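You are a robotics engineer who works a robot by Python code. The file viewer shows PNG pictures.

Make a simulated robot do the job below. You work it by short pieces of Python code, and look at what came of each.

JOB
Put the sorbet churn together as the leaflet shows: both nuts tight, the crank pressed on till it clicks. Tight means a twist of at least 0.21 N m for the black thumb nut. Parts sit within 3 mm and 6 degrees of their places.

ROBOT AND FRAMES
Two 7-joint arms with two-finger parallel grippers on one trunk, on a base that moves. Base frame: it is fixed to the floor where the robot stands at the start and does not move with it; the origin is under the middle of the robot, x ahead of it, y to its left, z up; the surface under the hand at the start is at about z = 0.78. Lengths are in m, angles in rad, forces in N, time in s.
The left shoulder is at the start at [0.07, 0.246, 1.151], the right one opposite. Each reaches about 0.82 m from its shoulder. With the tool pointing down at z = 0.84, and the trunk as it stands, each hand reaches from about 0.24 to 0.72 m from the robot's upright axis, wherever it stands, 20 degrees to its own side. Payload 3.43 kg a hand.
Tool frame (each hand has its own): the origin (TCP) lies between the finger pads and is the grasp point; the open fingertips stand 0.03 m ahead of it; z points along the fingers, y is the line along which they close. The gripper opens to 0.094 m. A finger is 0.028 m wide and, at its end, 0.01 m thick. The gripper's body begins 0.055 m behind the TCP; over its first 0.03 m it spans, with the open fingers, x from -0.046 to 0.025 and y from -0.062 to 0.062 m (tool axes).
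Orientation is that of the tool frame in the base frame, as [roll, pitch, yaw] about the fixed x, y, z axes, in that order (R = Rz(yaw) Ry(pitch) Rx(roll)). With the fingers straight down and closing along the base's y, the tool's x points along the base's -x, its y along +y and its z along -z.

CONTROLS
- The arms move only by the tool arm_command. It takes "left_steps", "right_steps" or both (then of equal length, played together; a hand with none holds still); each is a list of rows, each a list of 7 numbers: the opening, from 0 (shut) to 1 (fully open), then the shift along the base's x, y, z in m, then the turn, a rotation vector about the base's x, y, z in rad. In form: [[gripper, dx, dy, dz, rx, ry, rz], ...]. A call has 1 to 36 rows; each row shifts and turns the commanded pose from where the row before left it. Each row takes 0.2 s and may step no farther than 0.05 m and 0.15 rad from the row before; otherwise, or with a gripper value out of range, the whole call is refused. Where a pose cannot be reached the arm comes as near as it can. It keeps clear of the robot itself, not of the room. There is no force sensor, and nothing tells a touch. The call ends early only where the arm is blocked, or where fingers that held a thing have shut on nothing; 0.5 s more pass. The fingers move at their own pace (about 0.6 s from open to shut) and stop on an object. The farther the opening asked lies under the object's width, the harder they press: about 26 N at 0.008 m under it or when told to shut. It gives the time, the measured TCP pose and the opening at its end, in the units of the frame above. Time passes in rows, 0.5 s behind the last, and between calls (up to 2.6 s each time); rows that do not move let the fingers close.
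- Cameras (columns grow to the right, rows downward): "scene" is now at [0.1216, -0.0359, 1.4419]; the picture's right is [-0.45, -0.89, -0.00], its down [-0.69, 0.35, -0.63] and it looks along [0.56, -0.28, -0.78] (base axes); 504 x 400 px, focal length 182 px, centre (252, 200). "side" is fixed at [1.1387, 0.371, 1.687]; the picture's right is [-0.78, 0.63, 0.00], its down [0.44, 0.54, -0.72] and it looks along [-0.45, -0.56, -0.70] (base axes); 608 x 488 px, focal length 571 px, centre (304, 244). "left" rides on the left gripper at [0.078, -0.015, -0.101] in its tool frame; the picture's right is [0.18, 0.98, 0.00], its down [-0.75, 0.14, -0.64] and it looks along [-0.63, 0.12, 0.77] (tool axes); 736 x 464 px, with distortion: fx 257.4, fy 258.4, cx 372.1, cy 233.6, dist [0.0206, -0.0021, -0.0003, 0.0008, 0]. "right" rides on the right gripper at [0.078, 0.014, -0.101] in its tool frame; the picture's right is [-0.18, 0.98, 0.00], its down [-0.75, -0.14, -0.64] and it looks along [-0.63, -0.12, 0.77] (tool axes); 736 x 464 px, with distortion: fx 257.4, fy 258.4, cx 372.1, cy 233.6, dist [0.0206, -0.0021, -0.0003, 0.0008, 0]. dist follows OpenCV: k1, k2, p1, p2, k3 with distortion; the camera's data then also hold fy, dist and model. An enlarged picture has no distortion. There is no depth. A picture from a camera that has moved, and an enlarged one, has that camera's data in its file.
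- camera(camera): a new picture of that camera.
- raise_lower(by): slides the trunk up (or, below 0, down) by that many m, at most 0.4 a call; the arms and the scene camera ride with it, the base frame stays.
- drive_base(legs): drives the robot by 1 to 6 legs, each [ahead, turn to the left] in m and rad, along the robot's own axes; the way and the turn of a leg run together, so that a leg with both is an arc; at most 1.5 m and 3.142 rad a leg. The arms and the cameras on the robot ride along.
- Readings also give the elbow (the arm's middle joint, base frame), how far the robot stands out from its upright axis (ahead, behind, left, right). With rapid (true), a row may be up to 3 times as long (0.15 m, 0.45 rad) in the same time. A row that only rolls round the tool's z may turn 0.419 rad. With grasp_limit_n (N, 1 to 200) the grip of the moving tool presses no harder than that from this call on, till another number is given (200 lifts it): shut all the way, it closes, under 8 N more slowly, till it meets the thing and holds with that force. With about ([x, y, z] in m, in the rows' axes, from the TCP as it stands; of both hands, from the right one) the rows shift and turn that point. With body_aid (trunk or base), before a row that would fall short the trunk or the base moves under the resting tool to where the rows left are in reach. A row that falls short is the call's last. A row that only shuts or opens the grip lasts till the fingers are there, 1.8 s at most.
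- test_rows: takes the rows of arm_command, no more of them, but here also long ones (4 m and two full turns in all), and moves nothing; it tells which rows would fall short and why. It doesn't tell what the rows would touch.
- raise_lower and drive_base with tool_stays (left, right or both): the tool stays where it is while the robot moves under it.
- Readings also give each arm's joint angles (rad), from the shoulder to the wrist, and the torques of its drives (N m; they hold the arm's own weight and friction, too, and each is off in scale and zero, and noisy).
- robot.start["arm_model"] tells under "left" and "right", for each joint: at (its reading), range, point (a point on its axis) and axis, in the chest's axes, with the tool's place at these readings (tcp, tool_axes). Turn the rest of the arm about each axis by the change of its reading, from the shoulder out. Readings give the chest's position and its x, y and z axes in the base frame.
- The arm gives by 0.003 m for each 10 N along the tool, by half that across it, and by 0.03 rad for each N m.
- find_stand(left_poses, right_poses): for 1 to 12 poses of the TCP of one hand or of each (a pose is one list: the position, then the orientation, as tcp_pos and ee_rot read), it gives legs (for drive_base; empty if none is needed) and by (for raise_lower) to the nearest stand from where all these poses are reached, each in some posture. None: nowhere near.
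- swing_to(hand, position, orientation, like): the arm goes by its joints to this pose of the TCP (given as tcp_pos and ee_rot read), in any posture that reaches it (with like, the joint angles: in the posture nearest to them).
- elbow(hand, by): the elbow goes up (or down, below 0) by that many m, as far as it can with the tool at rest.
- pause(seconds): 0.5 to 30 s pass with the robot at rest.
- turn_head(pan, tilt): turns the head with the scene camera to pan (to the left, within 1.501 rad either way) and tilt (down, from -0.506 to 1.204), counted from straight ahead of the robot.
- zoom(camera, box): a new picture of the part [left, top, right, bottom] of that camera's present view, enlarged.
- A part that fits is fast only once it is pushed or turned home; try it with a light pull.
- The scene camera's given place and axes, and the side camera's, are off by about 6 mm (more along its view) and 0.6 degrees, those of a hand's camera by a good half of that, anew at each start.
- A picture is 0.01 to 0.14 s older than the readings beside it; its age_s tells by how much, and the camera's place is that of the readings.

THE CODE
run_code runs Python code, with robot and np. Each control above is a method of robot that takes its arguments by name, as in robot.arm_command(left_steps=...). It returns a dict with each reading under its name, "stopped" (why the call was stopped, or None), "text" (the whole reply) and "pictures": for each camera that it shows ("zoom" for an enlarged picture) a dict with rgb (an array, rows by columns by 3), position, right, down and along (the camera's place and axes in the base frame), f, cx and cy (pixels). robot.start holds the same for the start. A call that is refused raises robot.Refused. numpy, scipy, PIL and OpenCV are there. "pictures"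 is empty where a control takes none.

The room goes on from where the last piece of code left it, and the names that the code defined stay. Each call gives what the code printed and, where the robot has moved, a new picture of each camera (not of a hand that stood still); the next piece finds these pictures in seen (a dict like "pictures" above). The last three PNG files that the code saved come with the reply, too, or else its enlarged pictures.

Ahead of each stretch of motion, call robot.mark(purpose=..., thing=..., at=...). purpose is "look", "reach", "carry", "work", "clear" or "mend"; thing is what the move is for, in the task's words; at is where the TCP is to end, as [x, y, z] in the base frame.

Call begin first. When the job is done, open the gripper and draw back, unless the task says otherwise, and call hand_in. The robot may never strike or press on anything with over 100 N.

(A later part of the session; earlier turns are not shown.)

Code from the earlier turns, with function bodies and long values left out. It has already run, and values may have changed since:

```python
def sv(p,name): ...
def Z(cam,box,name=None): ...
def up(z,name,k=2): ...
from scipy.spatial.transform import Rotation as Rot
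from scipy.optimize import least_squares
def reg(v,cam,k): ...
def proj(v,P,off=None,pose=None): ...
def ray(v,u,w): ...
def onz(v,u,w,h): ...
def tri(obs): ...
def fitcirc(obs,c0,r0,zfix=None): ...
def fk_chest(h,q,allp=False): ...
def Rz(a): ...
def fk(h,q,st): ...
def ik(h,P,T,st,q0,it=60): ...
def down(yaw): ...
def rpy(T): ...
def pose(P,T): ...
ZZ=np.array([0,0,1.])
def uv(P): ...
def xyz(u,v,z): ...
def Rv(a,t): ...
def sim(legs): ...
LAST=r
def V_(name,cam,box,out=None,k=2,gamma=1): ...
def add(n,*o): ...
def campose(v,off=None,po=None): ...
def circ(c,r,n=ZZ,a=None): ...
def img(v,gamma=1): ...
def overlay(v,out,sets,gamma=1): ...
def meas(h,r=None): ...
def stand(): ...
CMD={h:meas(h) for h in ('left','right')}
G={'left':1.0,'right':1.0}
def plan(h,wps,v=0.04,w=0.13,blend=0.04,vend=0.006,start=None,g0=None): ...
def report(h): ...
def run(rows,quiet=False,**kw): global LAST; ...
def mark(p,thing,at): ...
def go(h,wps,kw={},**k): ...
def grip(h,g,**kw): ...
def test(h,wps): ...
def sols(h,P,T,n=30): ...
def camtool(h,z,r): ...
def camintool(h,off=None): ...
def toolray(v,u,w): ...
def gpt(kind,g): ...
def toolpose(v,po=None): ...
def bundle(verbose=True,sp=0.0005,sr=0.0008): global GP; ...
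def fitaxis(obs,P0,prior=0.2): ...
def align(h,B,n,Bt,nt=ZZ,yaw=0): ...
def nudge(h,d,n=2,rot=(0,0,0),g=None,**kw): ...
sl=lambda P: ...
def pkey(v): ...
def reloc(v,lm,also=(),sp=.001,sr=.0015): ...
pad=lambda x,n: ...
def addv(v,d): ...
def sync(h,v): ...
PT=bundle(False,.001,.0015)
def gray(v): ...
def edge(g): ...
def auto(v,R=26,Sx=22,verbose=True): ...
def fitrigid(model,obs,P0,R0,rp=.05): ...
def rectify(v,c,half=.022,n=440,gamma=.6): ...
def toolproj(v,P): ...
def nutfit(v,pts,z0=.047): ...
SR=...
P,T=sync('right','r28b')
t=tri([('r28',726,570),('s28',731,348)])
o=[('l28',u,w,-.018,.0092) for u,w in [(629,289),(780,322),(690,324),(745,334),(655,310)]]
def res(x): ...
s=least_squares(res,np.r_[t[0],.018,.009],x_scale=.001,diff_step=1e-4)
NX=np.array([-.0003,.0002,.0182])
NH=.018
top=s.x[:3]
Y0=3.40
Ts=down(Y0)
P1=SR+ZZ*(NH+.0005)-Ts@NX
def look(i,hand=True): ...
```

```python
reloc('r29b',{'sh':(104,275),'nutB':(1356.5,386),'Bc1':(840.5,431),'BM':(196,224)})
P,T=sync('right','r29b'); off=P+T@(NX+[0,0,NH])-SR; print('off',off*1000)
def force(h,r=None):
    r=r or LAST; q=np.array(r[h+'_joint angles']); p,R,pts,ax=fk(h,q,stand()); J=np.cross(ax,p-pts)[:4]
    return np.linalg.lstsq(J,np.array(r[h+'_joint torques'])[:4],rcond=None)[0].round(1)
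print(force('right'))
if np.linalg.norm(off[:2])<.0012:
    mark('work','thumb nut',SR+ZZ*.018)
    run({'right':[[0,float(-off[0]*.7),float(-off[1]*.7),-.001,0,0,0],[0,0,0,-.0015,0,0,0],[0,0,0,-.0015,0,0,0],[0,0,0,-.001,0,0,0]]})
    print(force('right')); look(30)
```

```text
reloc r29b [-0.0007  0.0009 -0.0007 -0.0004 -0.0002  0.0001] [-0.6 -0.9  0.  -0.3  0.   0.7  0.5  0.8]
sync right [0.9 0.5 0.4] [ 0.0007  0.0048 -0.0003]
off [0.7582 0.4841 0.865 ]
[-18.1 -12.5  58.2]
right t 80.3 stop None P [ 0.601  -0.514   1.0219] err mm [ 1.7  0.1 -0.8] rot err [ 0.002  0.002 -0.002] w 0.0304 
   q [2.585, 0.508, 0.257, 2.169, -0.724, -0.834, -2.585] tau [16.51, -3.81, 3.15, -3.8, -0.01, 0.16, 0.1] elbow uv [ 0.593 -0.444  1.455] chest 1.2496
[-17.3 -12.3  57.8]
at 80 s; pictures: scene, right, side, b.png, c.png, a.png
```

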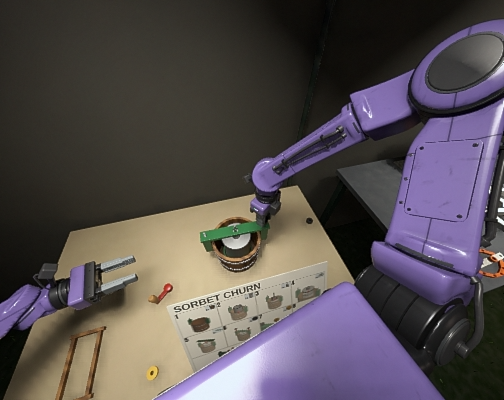

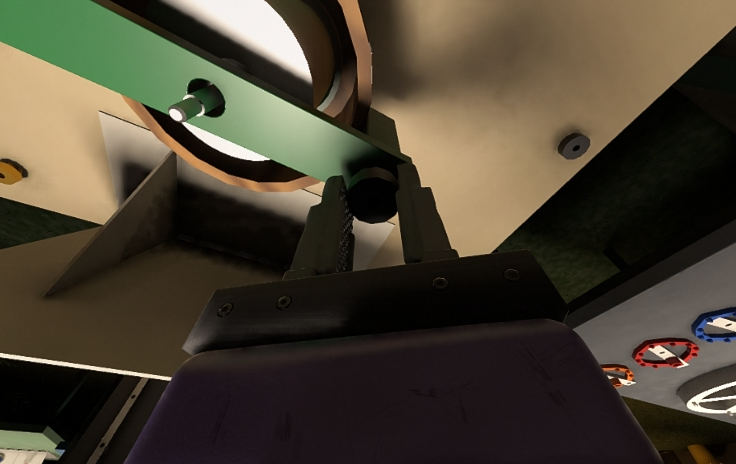

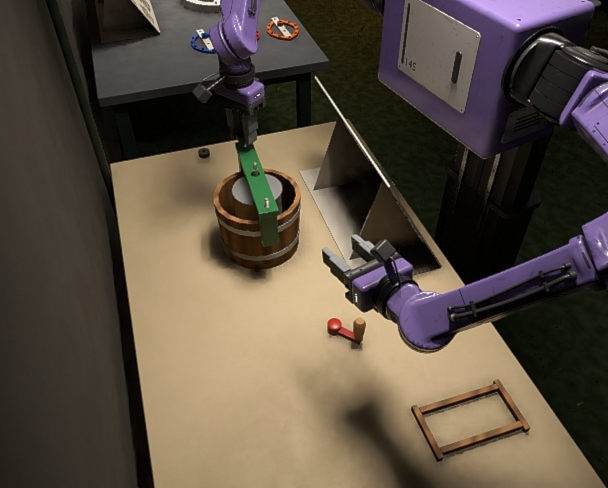

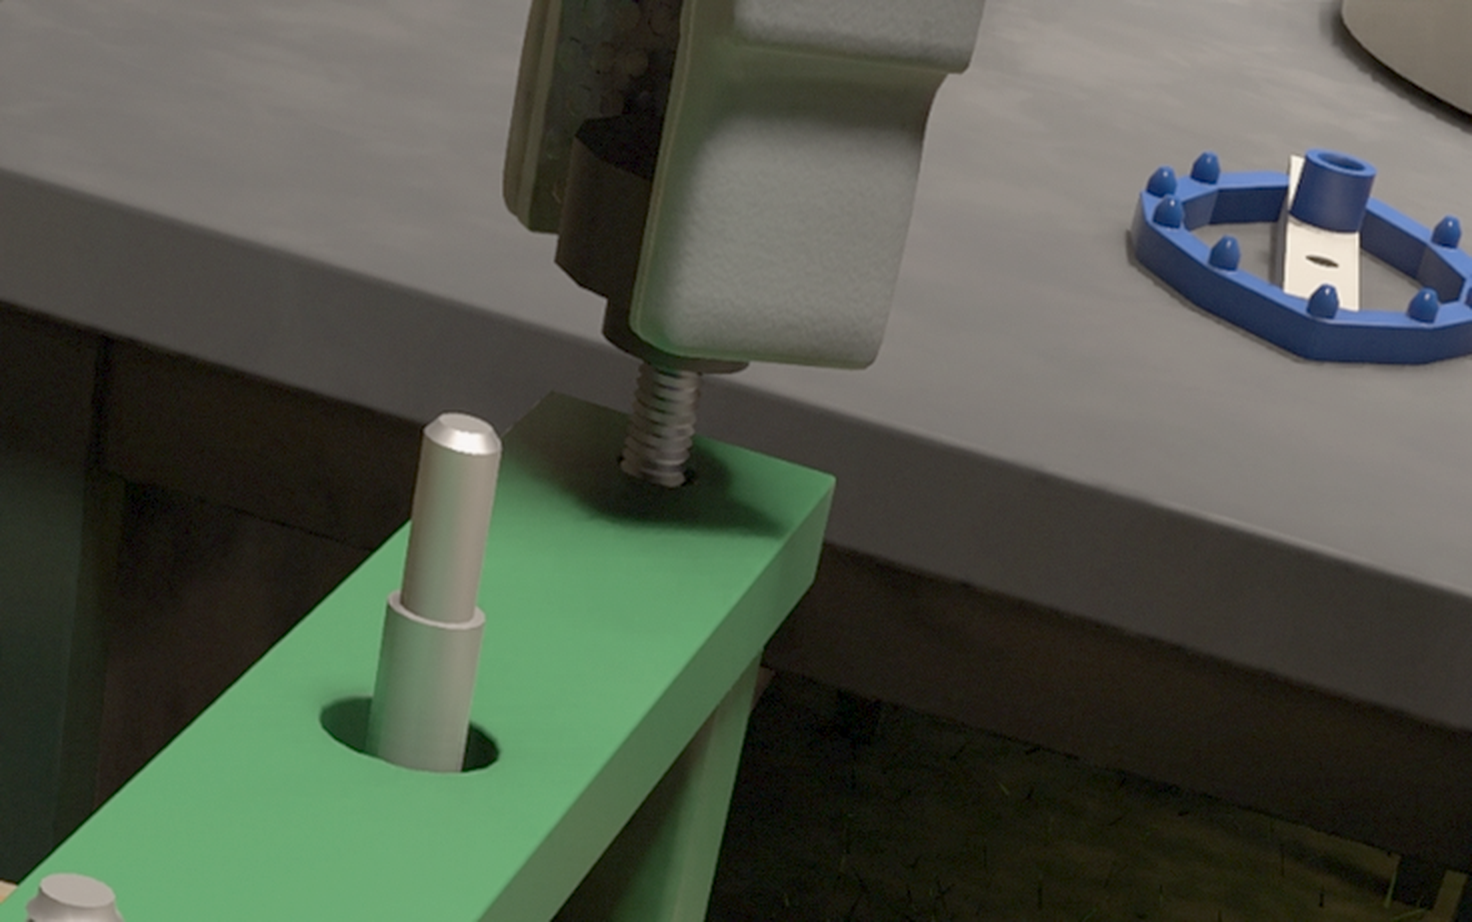

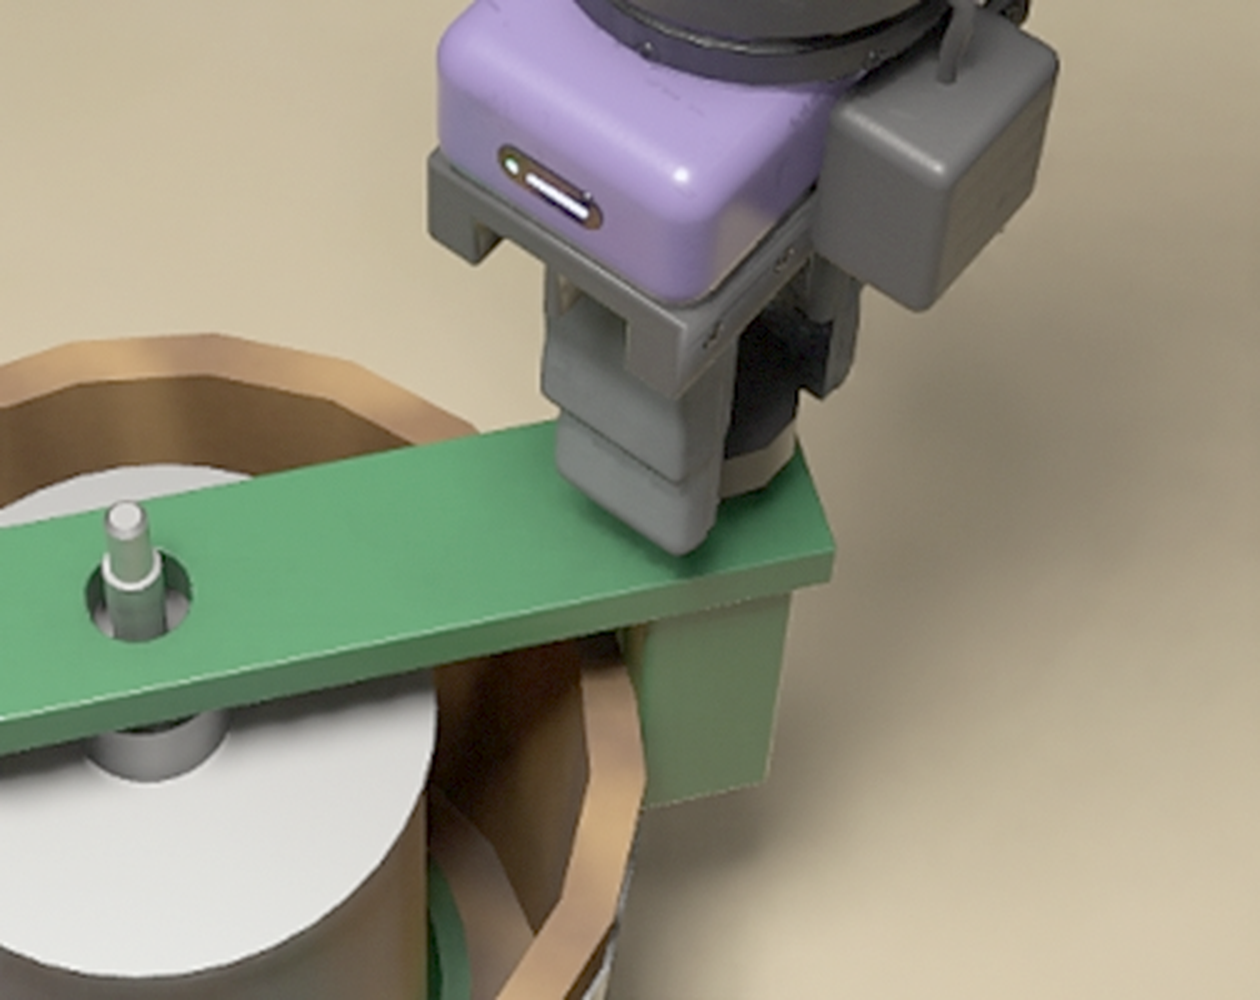

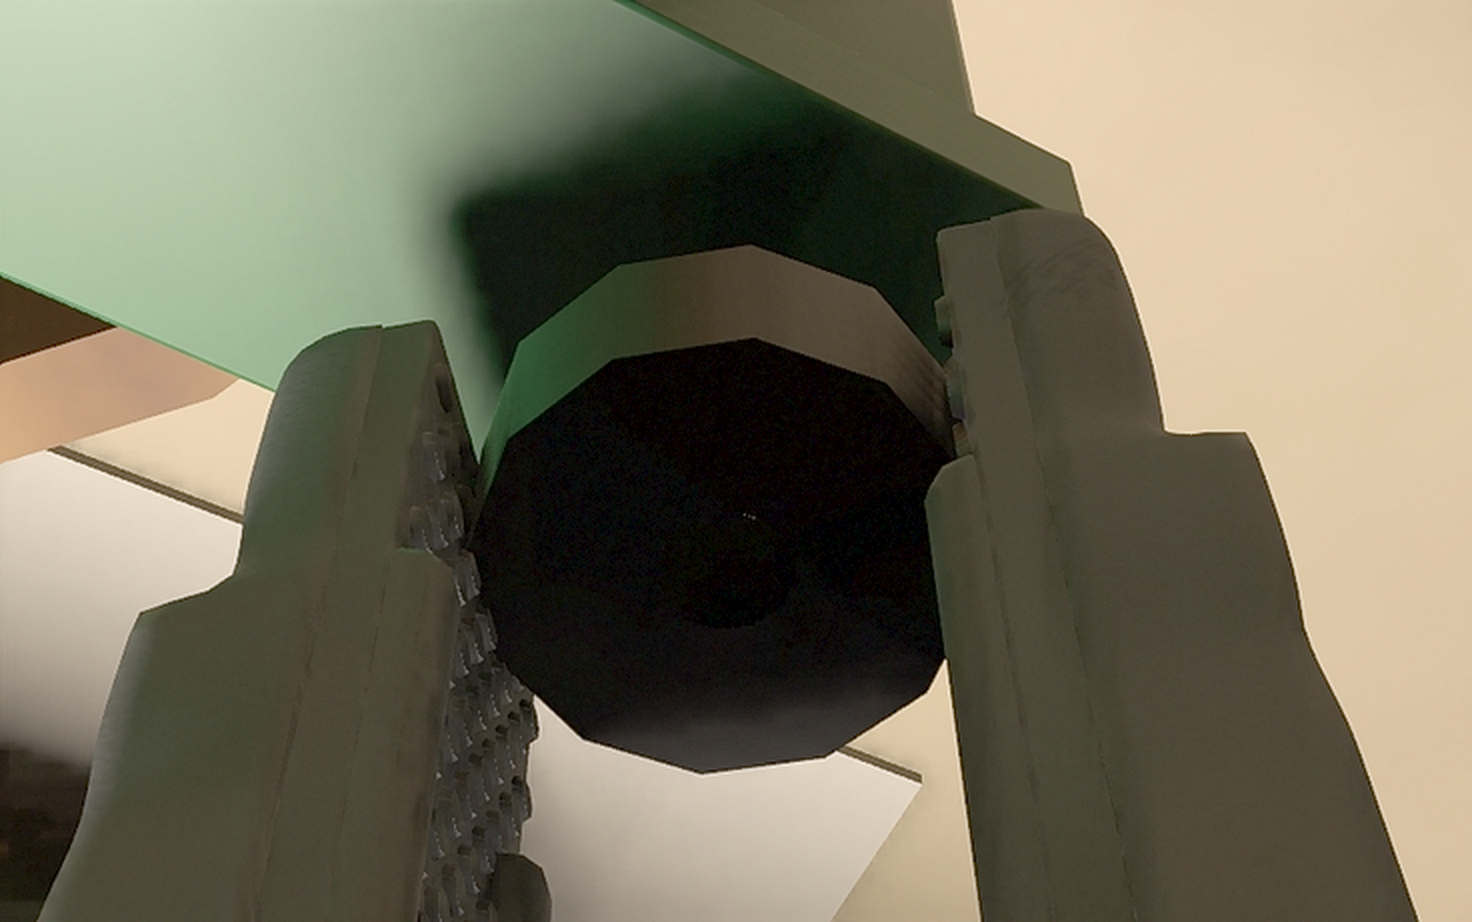

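```python
def gap(): return (CMD['right'][0][2]-NX[2]-NH-.9728)*1000
F0=58
for i in range(4):
    nudge('right',[0,0,-.0035],2,quiet=True); F=force('right'); print('cmd gap',round(gap(),1),'F',F,'dz',round(1000*(meas('right')[0][2]-CMD['right'][0][2]),1),LAST['right_joint torques'])
    if F[2]<F0-5: break
look(31)
```

```text
cmd gap 10.2 F [-18.1 -12.9  59. ] dz -0.5 [16.72, -3.68, 2.87, -3.63, -0.07, 0.25, 0.12]
cmd gap 6.7 F [-17.5 -11.9  58.9] dz -0.2 [16.67, -3.16, 3.14, -3.47, 0.05, 0.28, 0.12]
cmd gap 3.2 F [-14.   -8.1  49. ] dz 1.6 [13.96, -3.63, 3.27, -2.74, 0.29, 0.73, 0.12]
at 82 s; pictures: scene, right, side, b.png, c.png, a.png
```

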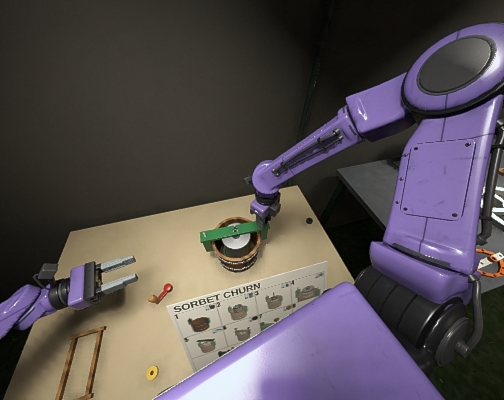

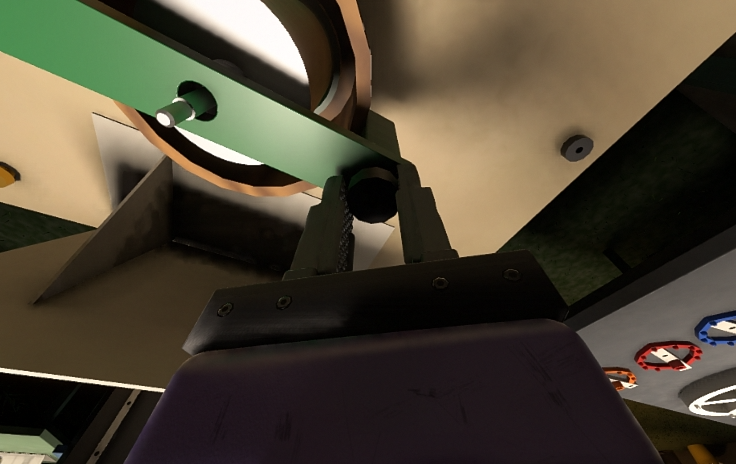

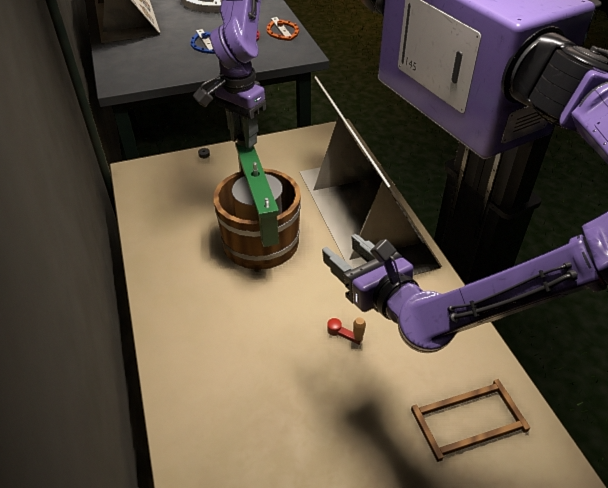

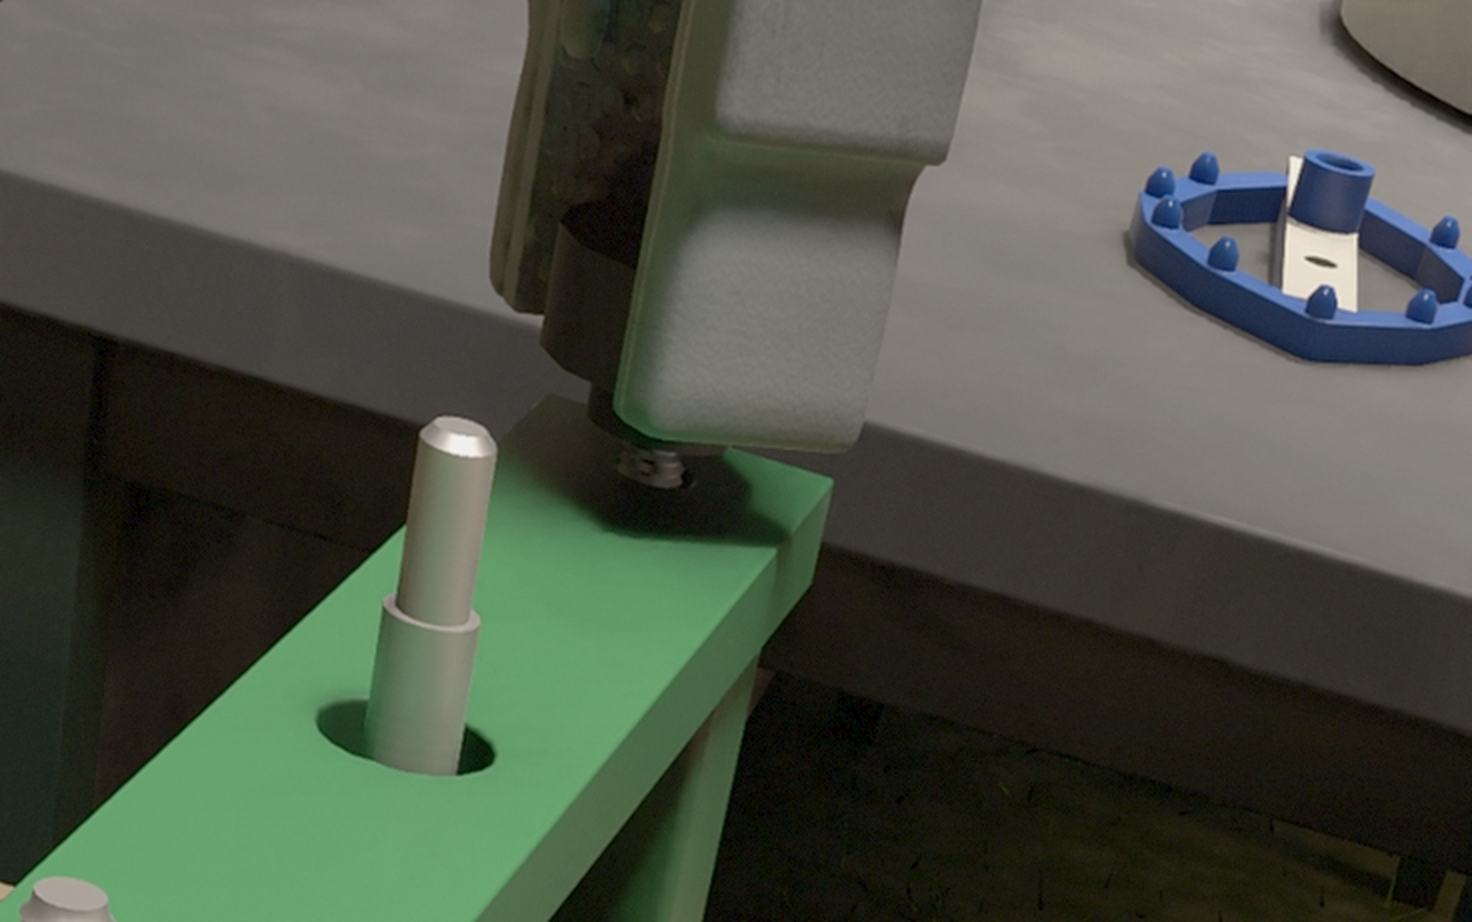

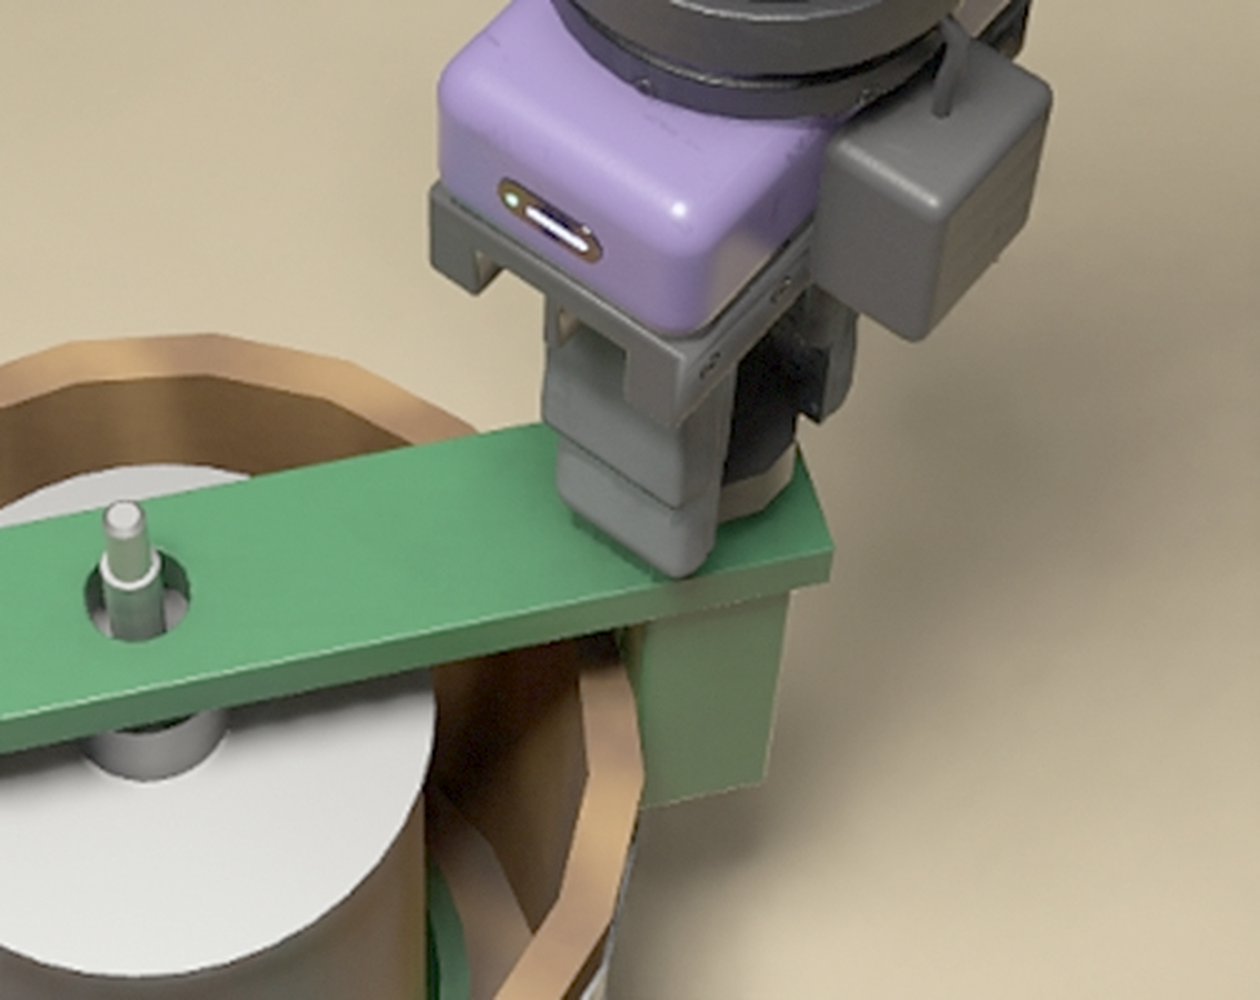

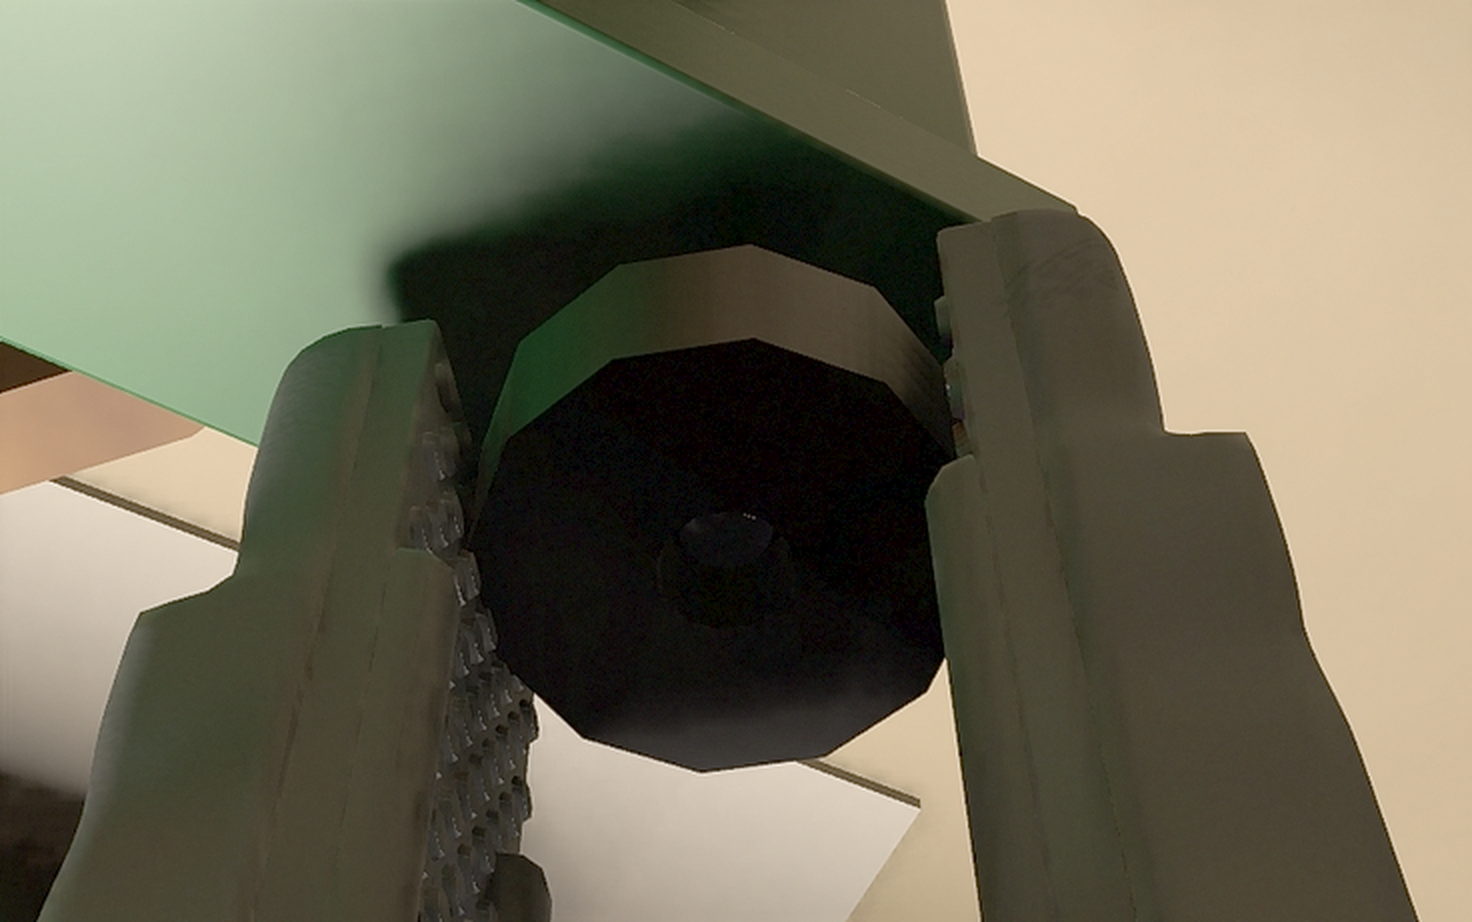

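```python
def turn(h,a,step=.35,g=None,**kw):
    n=int(np.ceil(abs(a)/step)); return run({h:[[G[h] if g is None else g,0,0,0,0,0,float(a/n)]]*n},quiet=True,**kw)
def st(h='right'):
    P,T=meas(h); print('t',LAST['clock'],'q7',LAST[h+'_joint angles'][6],'tau',LAST[h+'_joint torques'][4:],'F',force(h),'err',(1000*(P-CMD[h][0])).round(1),Rot.from_matrix(T@CMD[h][1].T).as_rotvec().round(3),'w',LAST[h+'_gripper_width'],'cmdgap',round(gap(),1))
TURN=0
turn('right',-np.radians(120),.3); TURN+=120; st(); look(32)
```

```text
t 84.2 q7 -1.21 tau [0.64, 0.67, 0.17] F [-11.7   3.1  53.4] err [-0.9 -0.   1.9] [-0.003 -0.004  0.006] w 0.0304 cmdgap 3.2
at 84 s; pictures: scene, right, side, b.png, c.png, a.png
```

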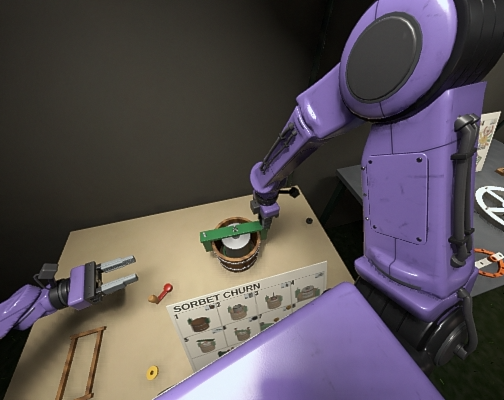

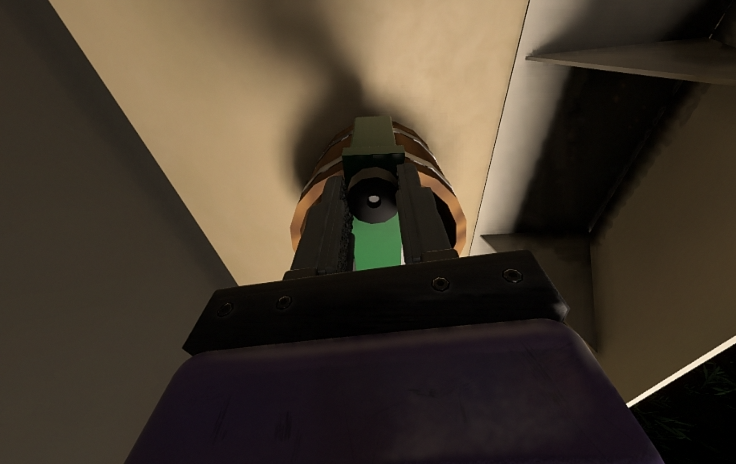

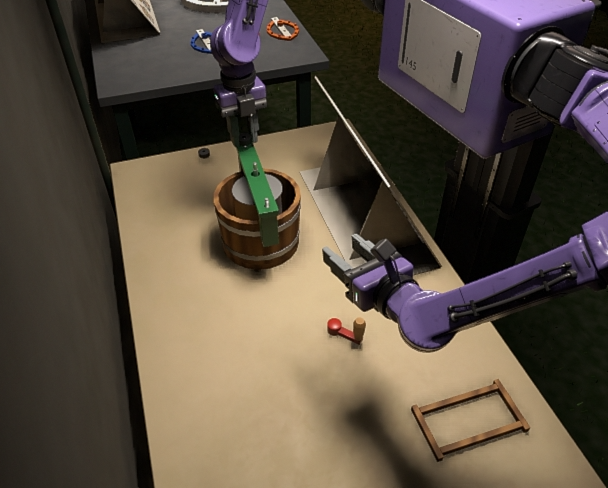

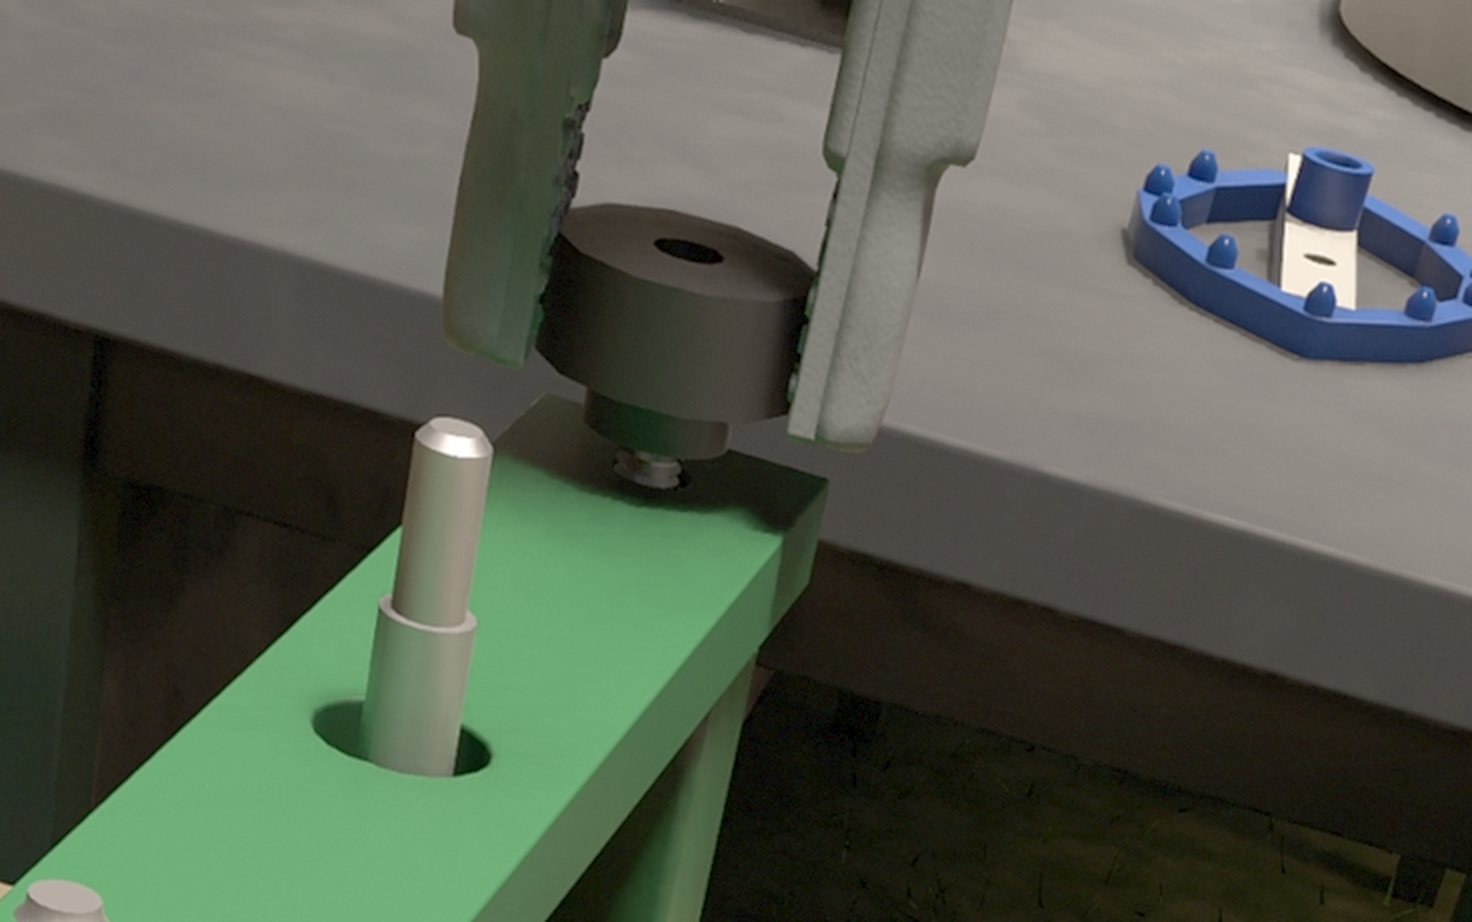

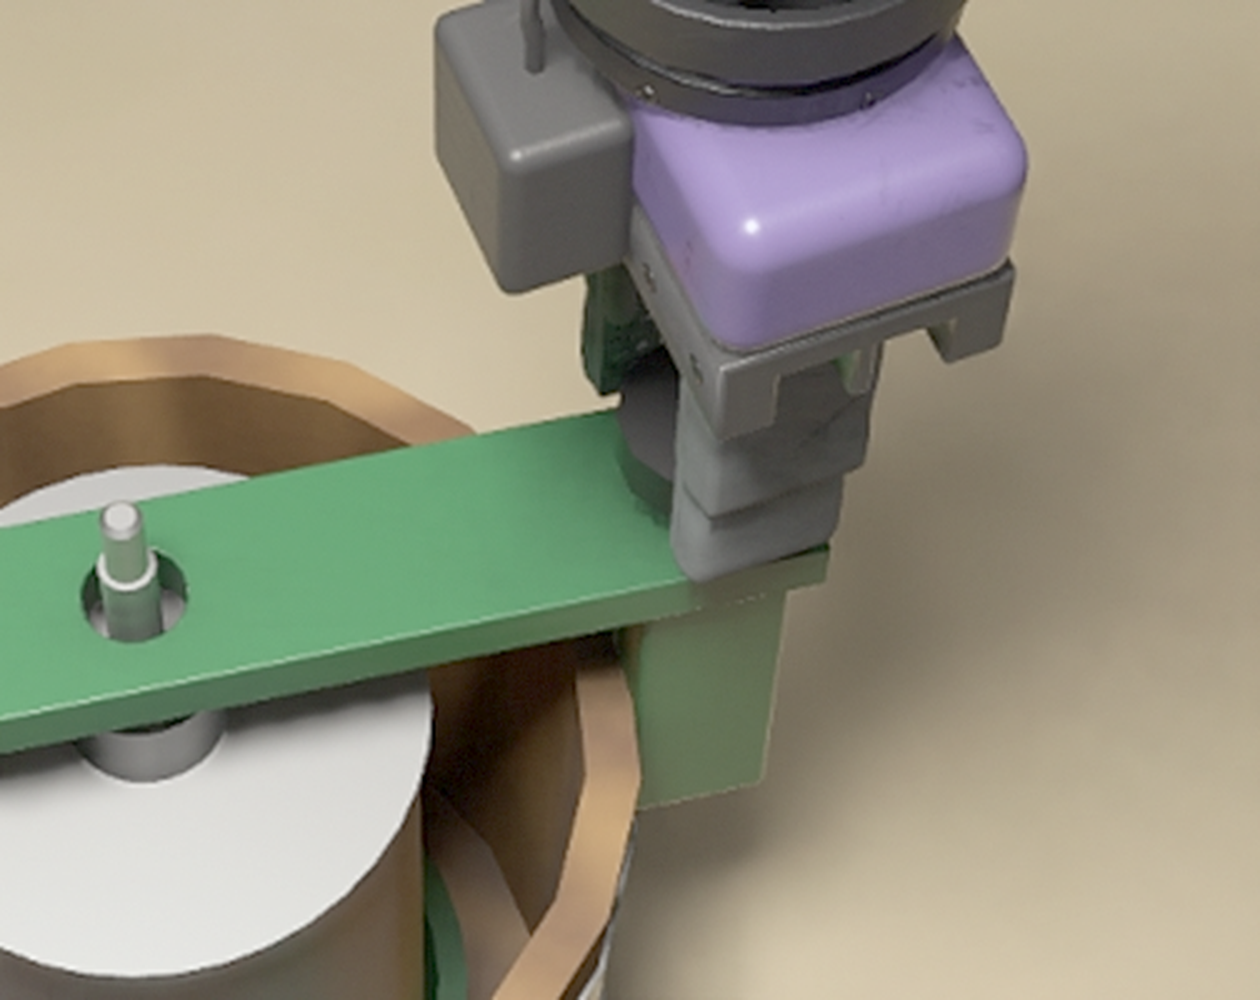

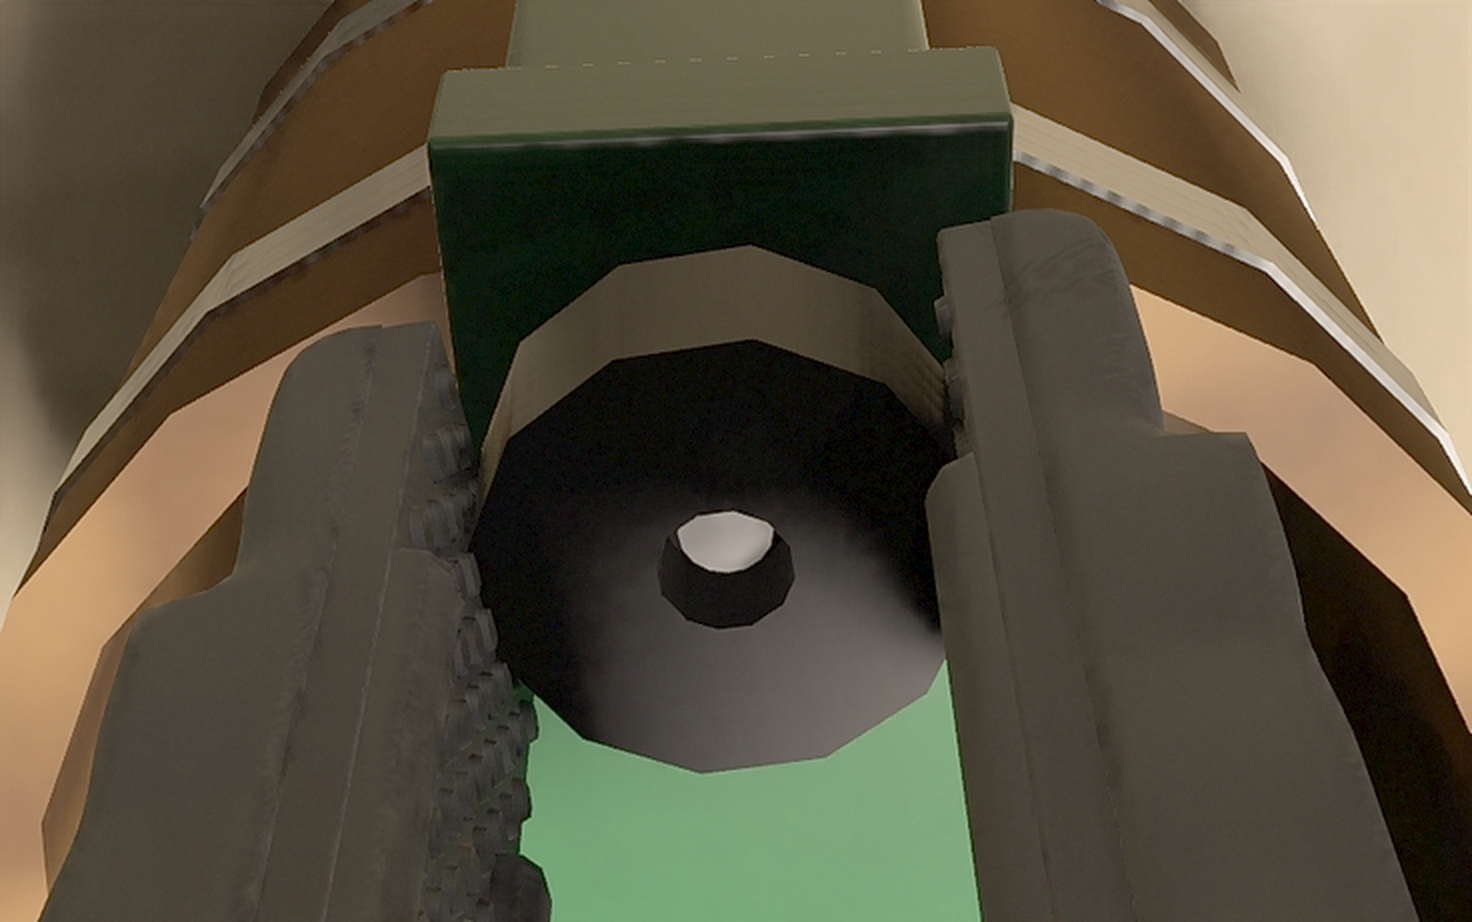

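```python
print(robot.test_rows(right_steps=[[0,0,0,0,0,0,-.349]]*15)['text'])
turn('right',-np.radians(240),.35); TURN+=240; st(); look(33)
```

```text
right hand would fall short: row 14, 15 (row 14: the arm would meet the robot's body; short by 0.0 m and 0.087 rad; another posture of the arm reaches the last pose; with body_aid the robot looks for a place from which the rows are in reach)
t 87.3 q7 2.445 tau [0.25, 0.08, 0.17] F [-14.1   9.4  62.3] err [-0.2  0.5  2. ] [ 0.007  0.001 -0.   ] w 0.0304 cmdgap 3.2
at 87 s; pictures: scene, right, side, b.png, c.png, a.png
```

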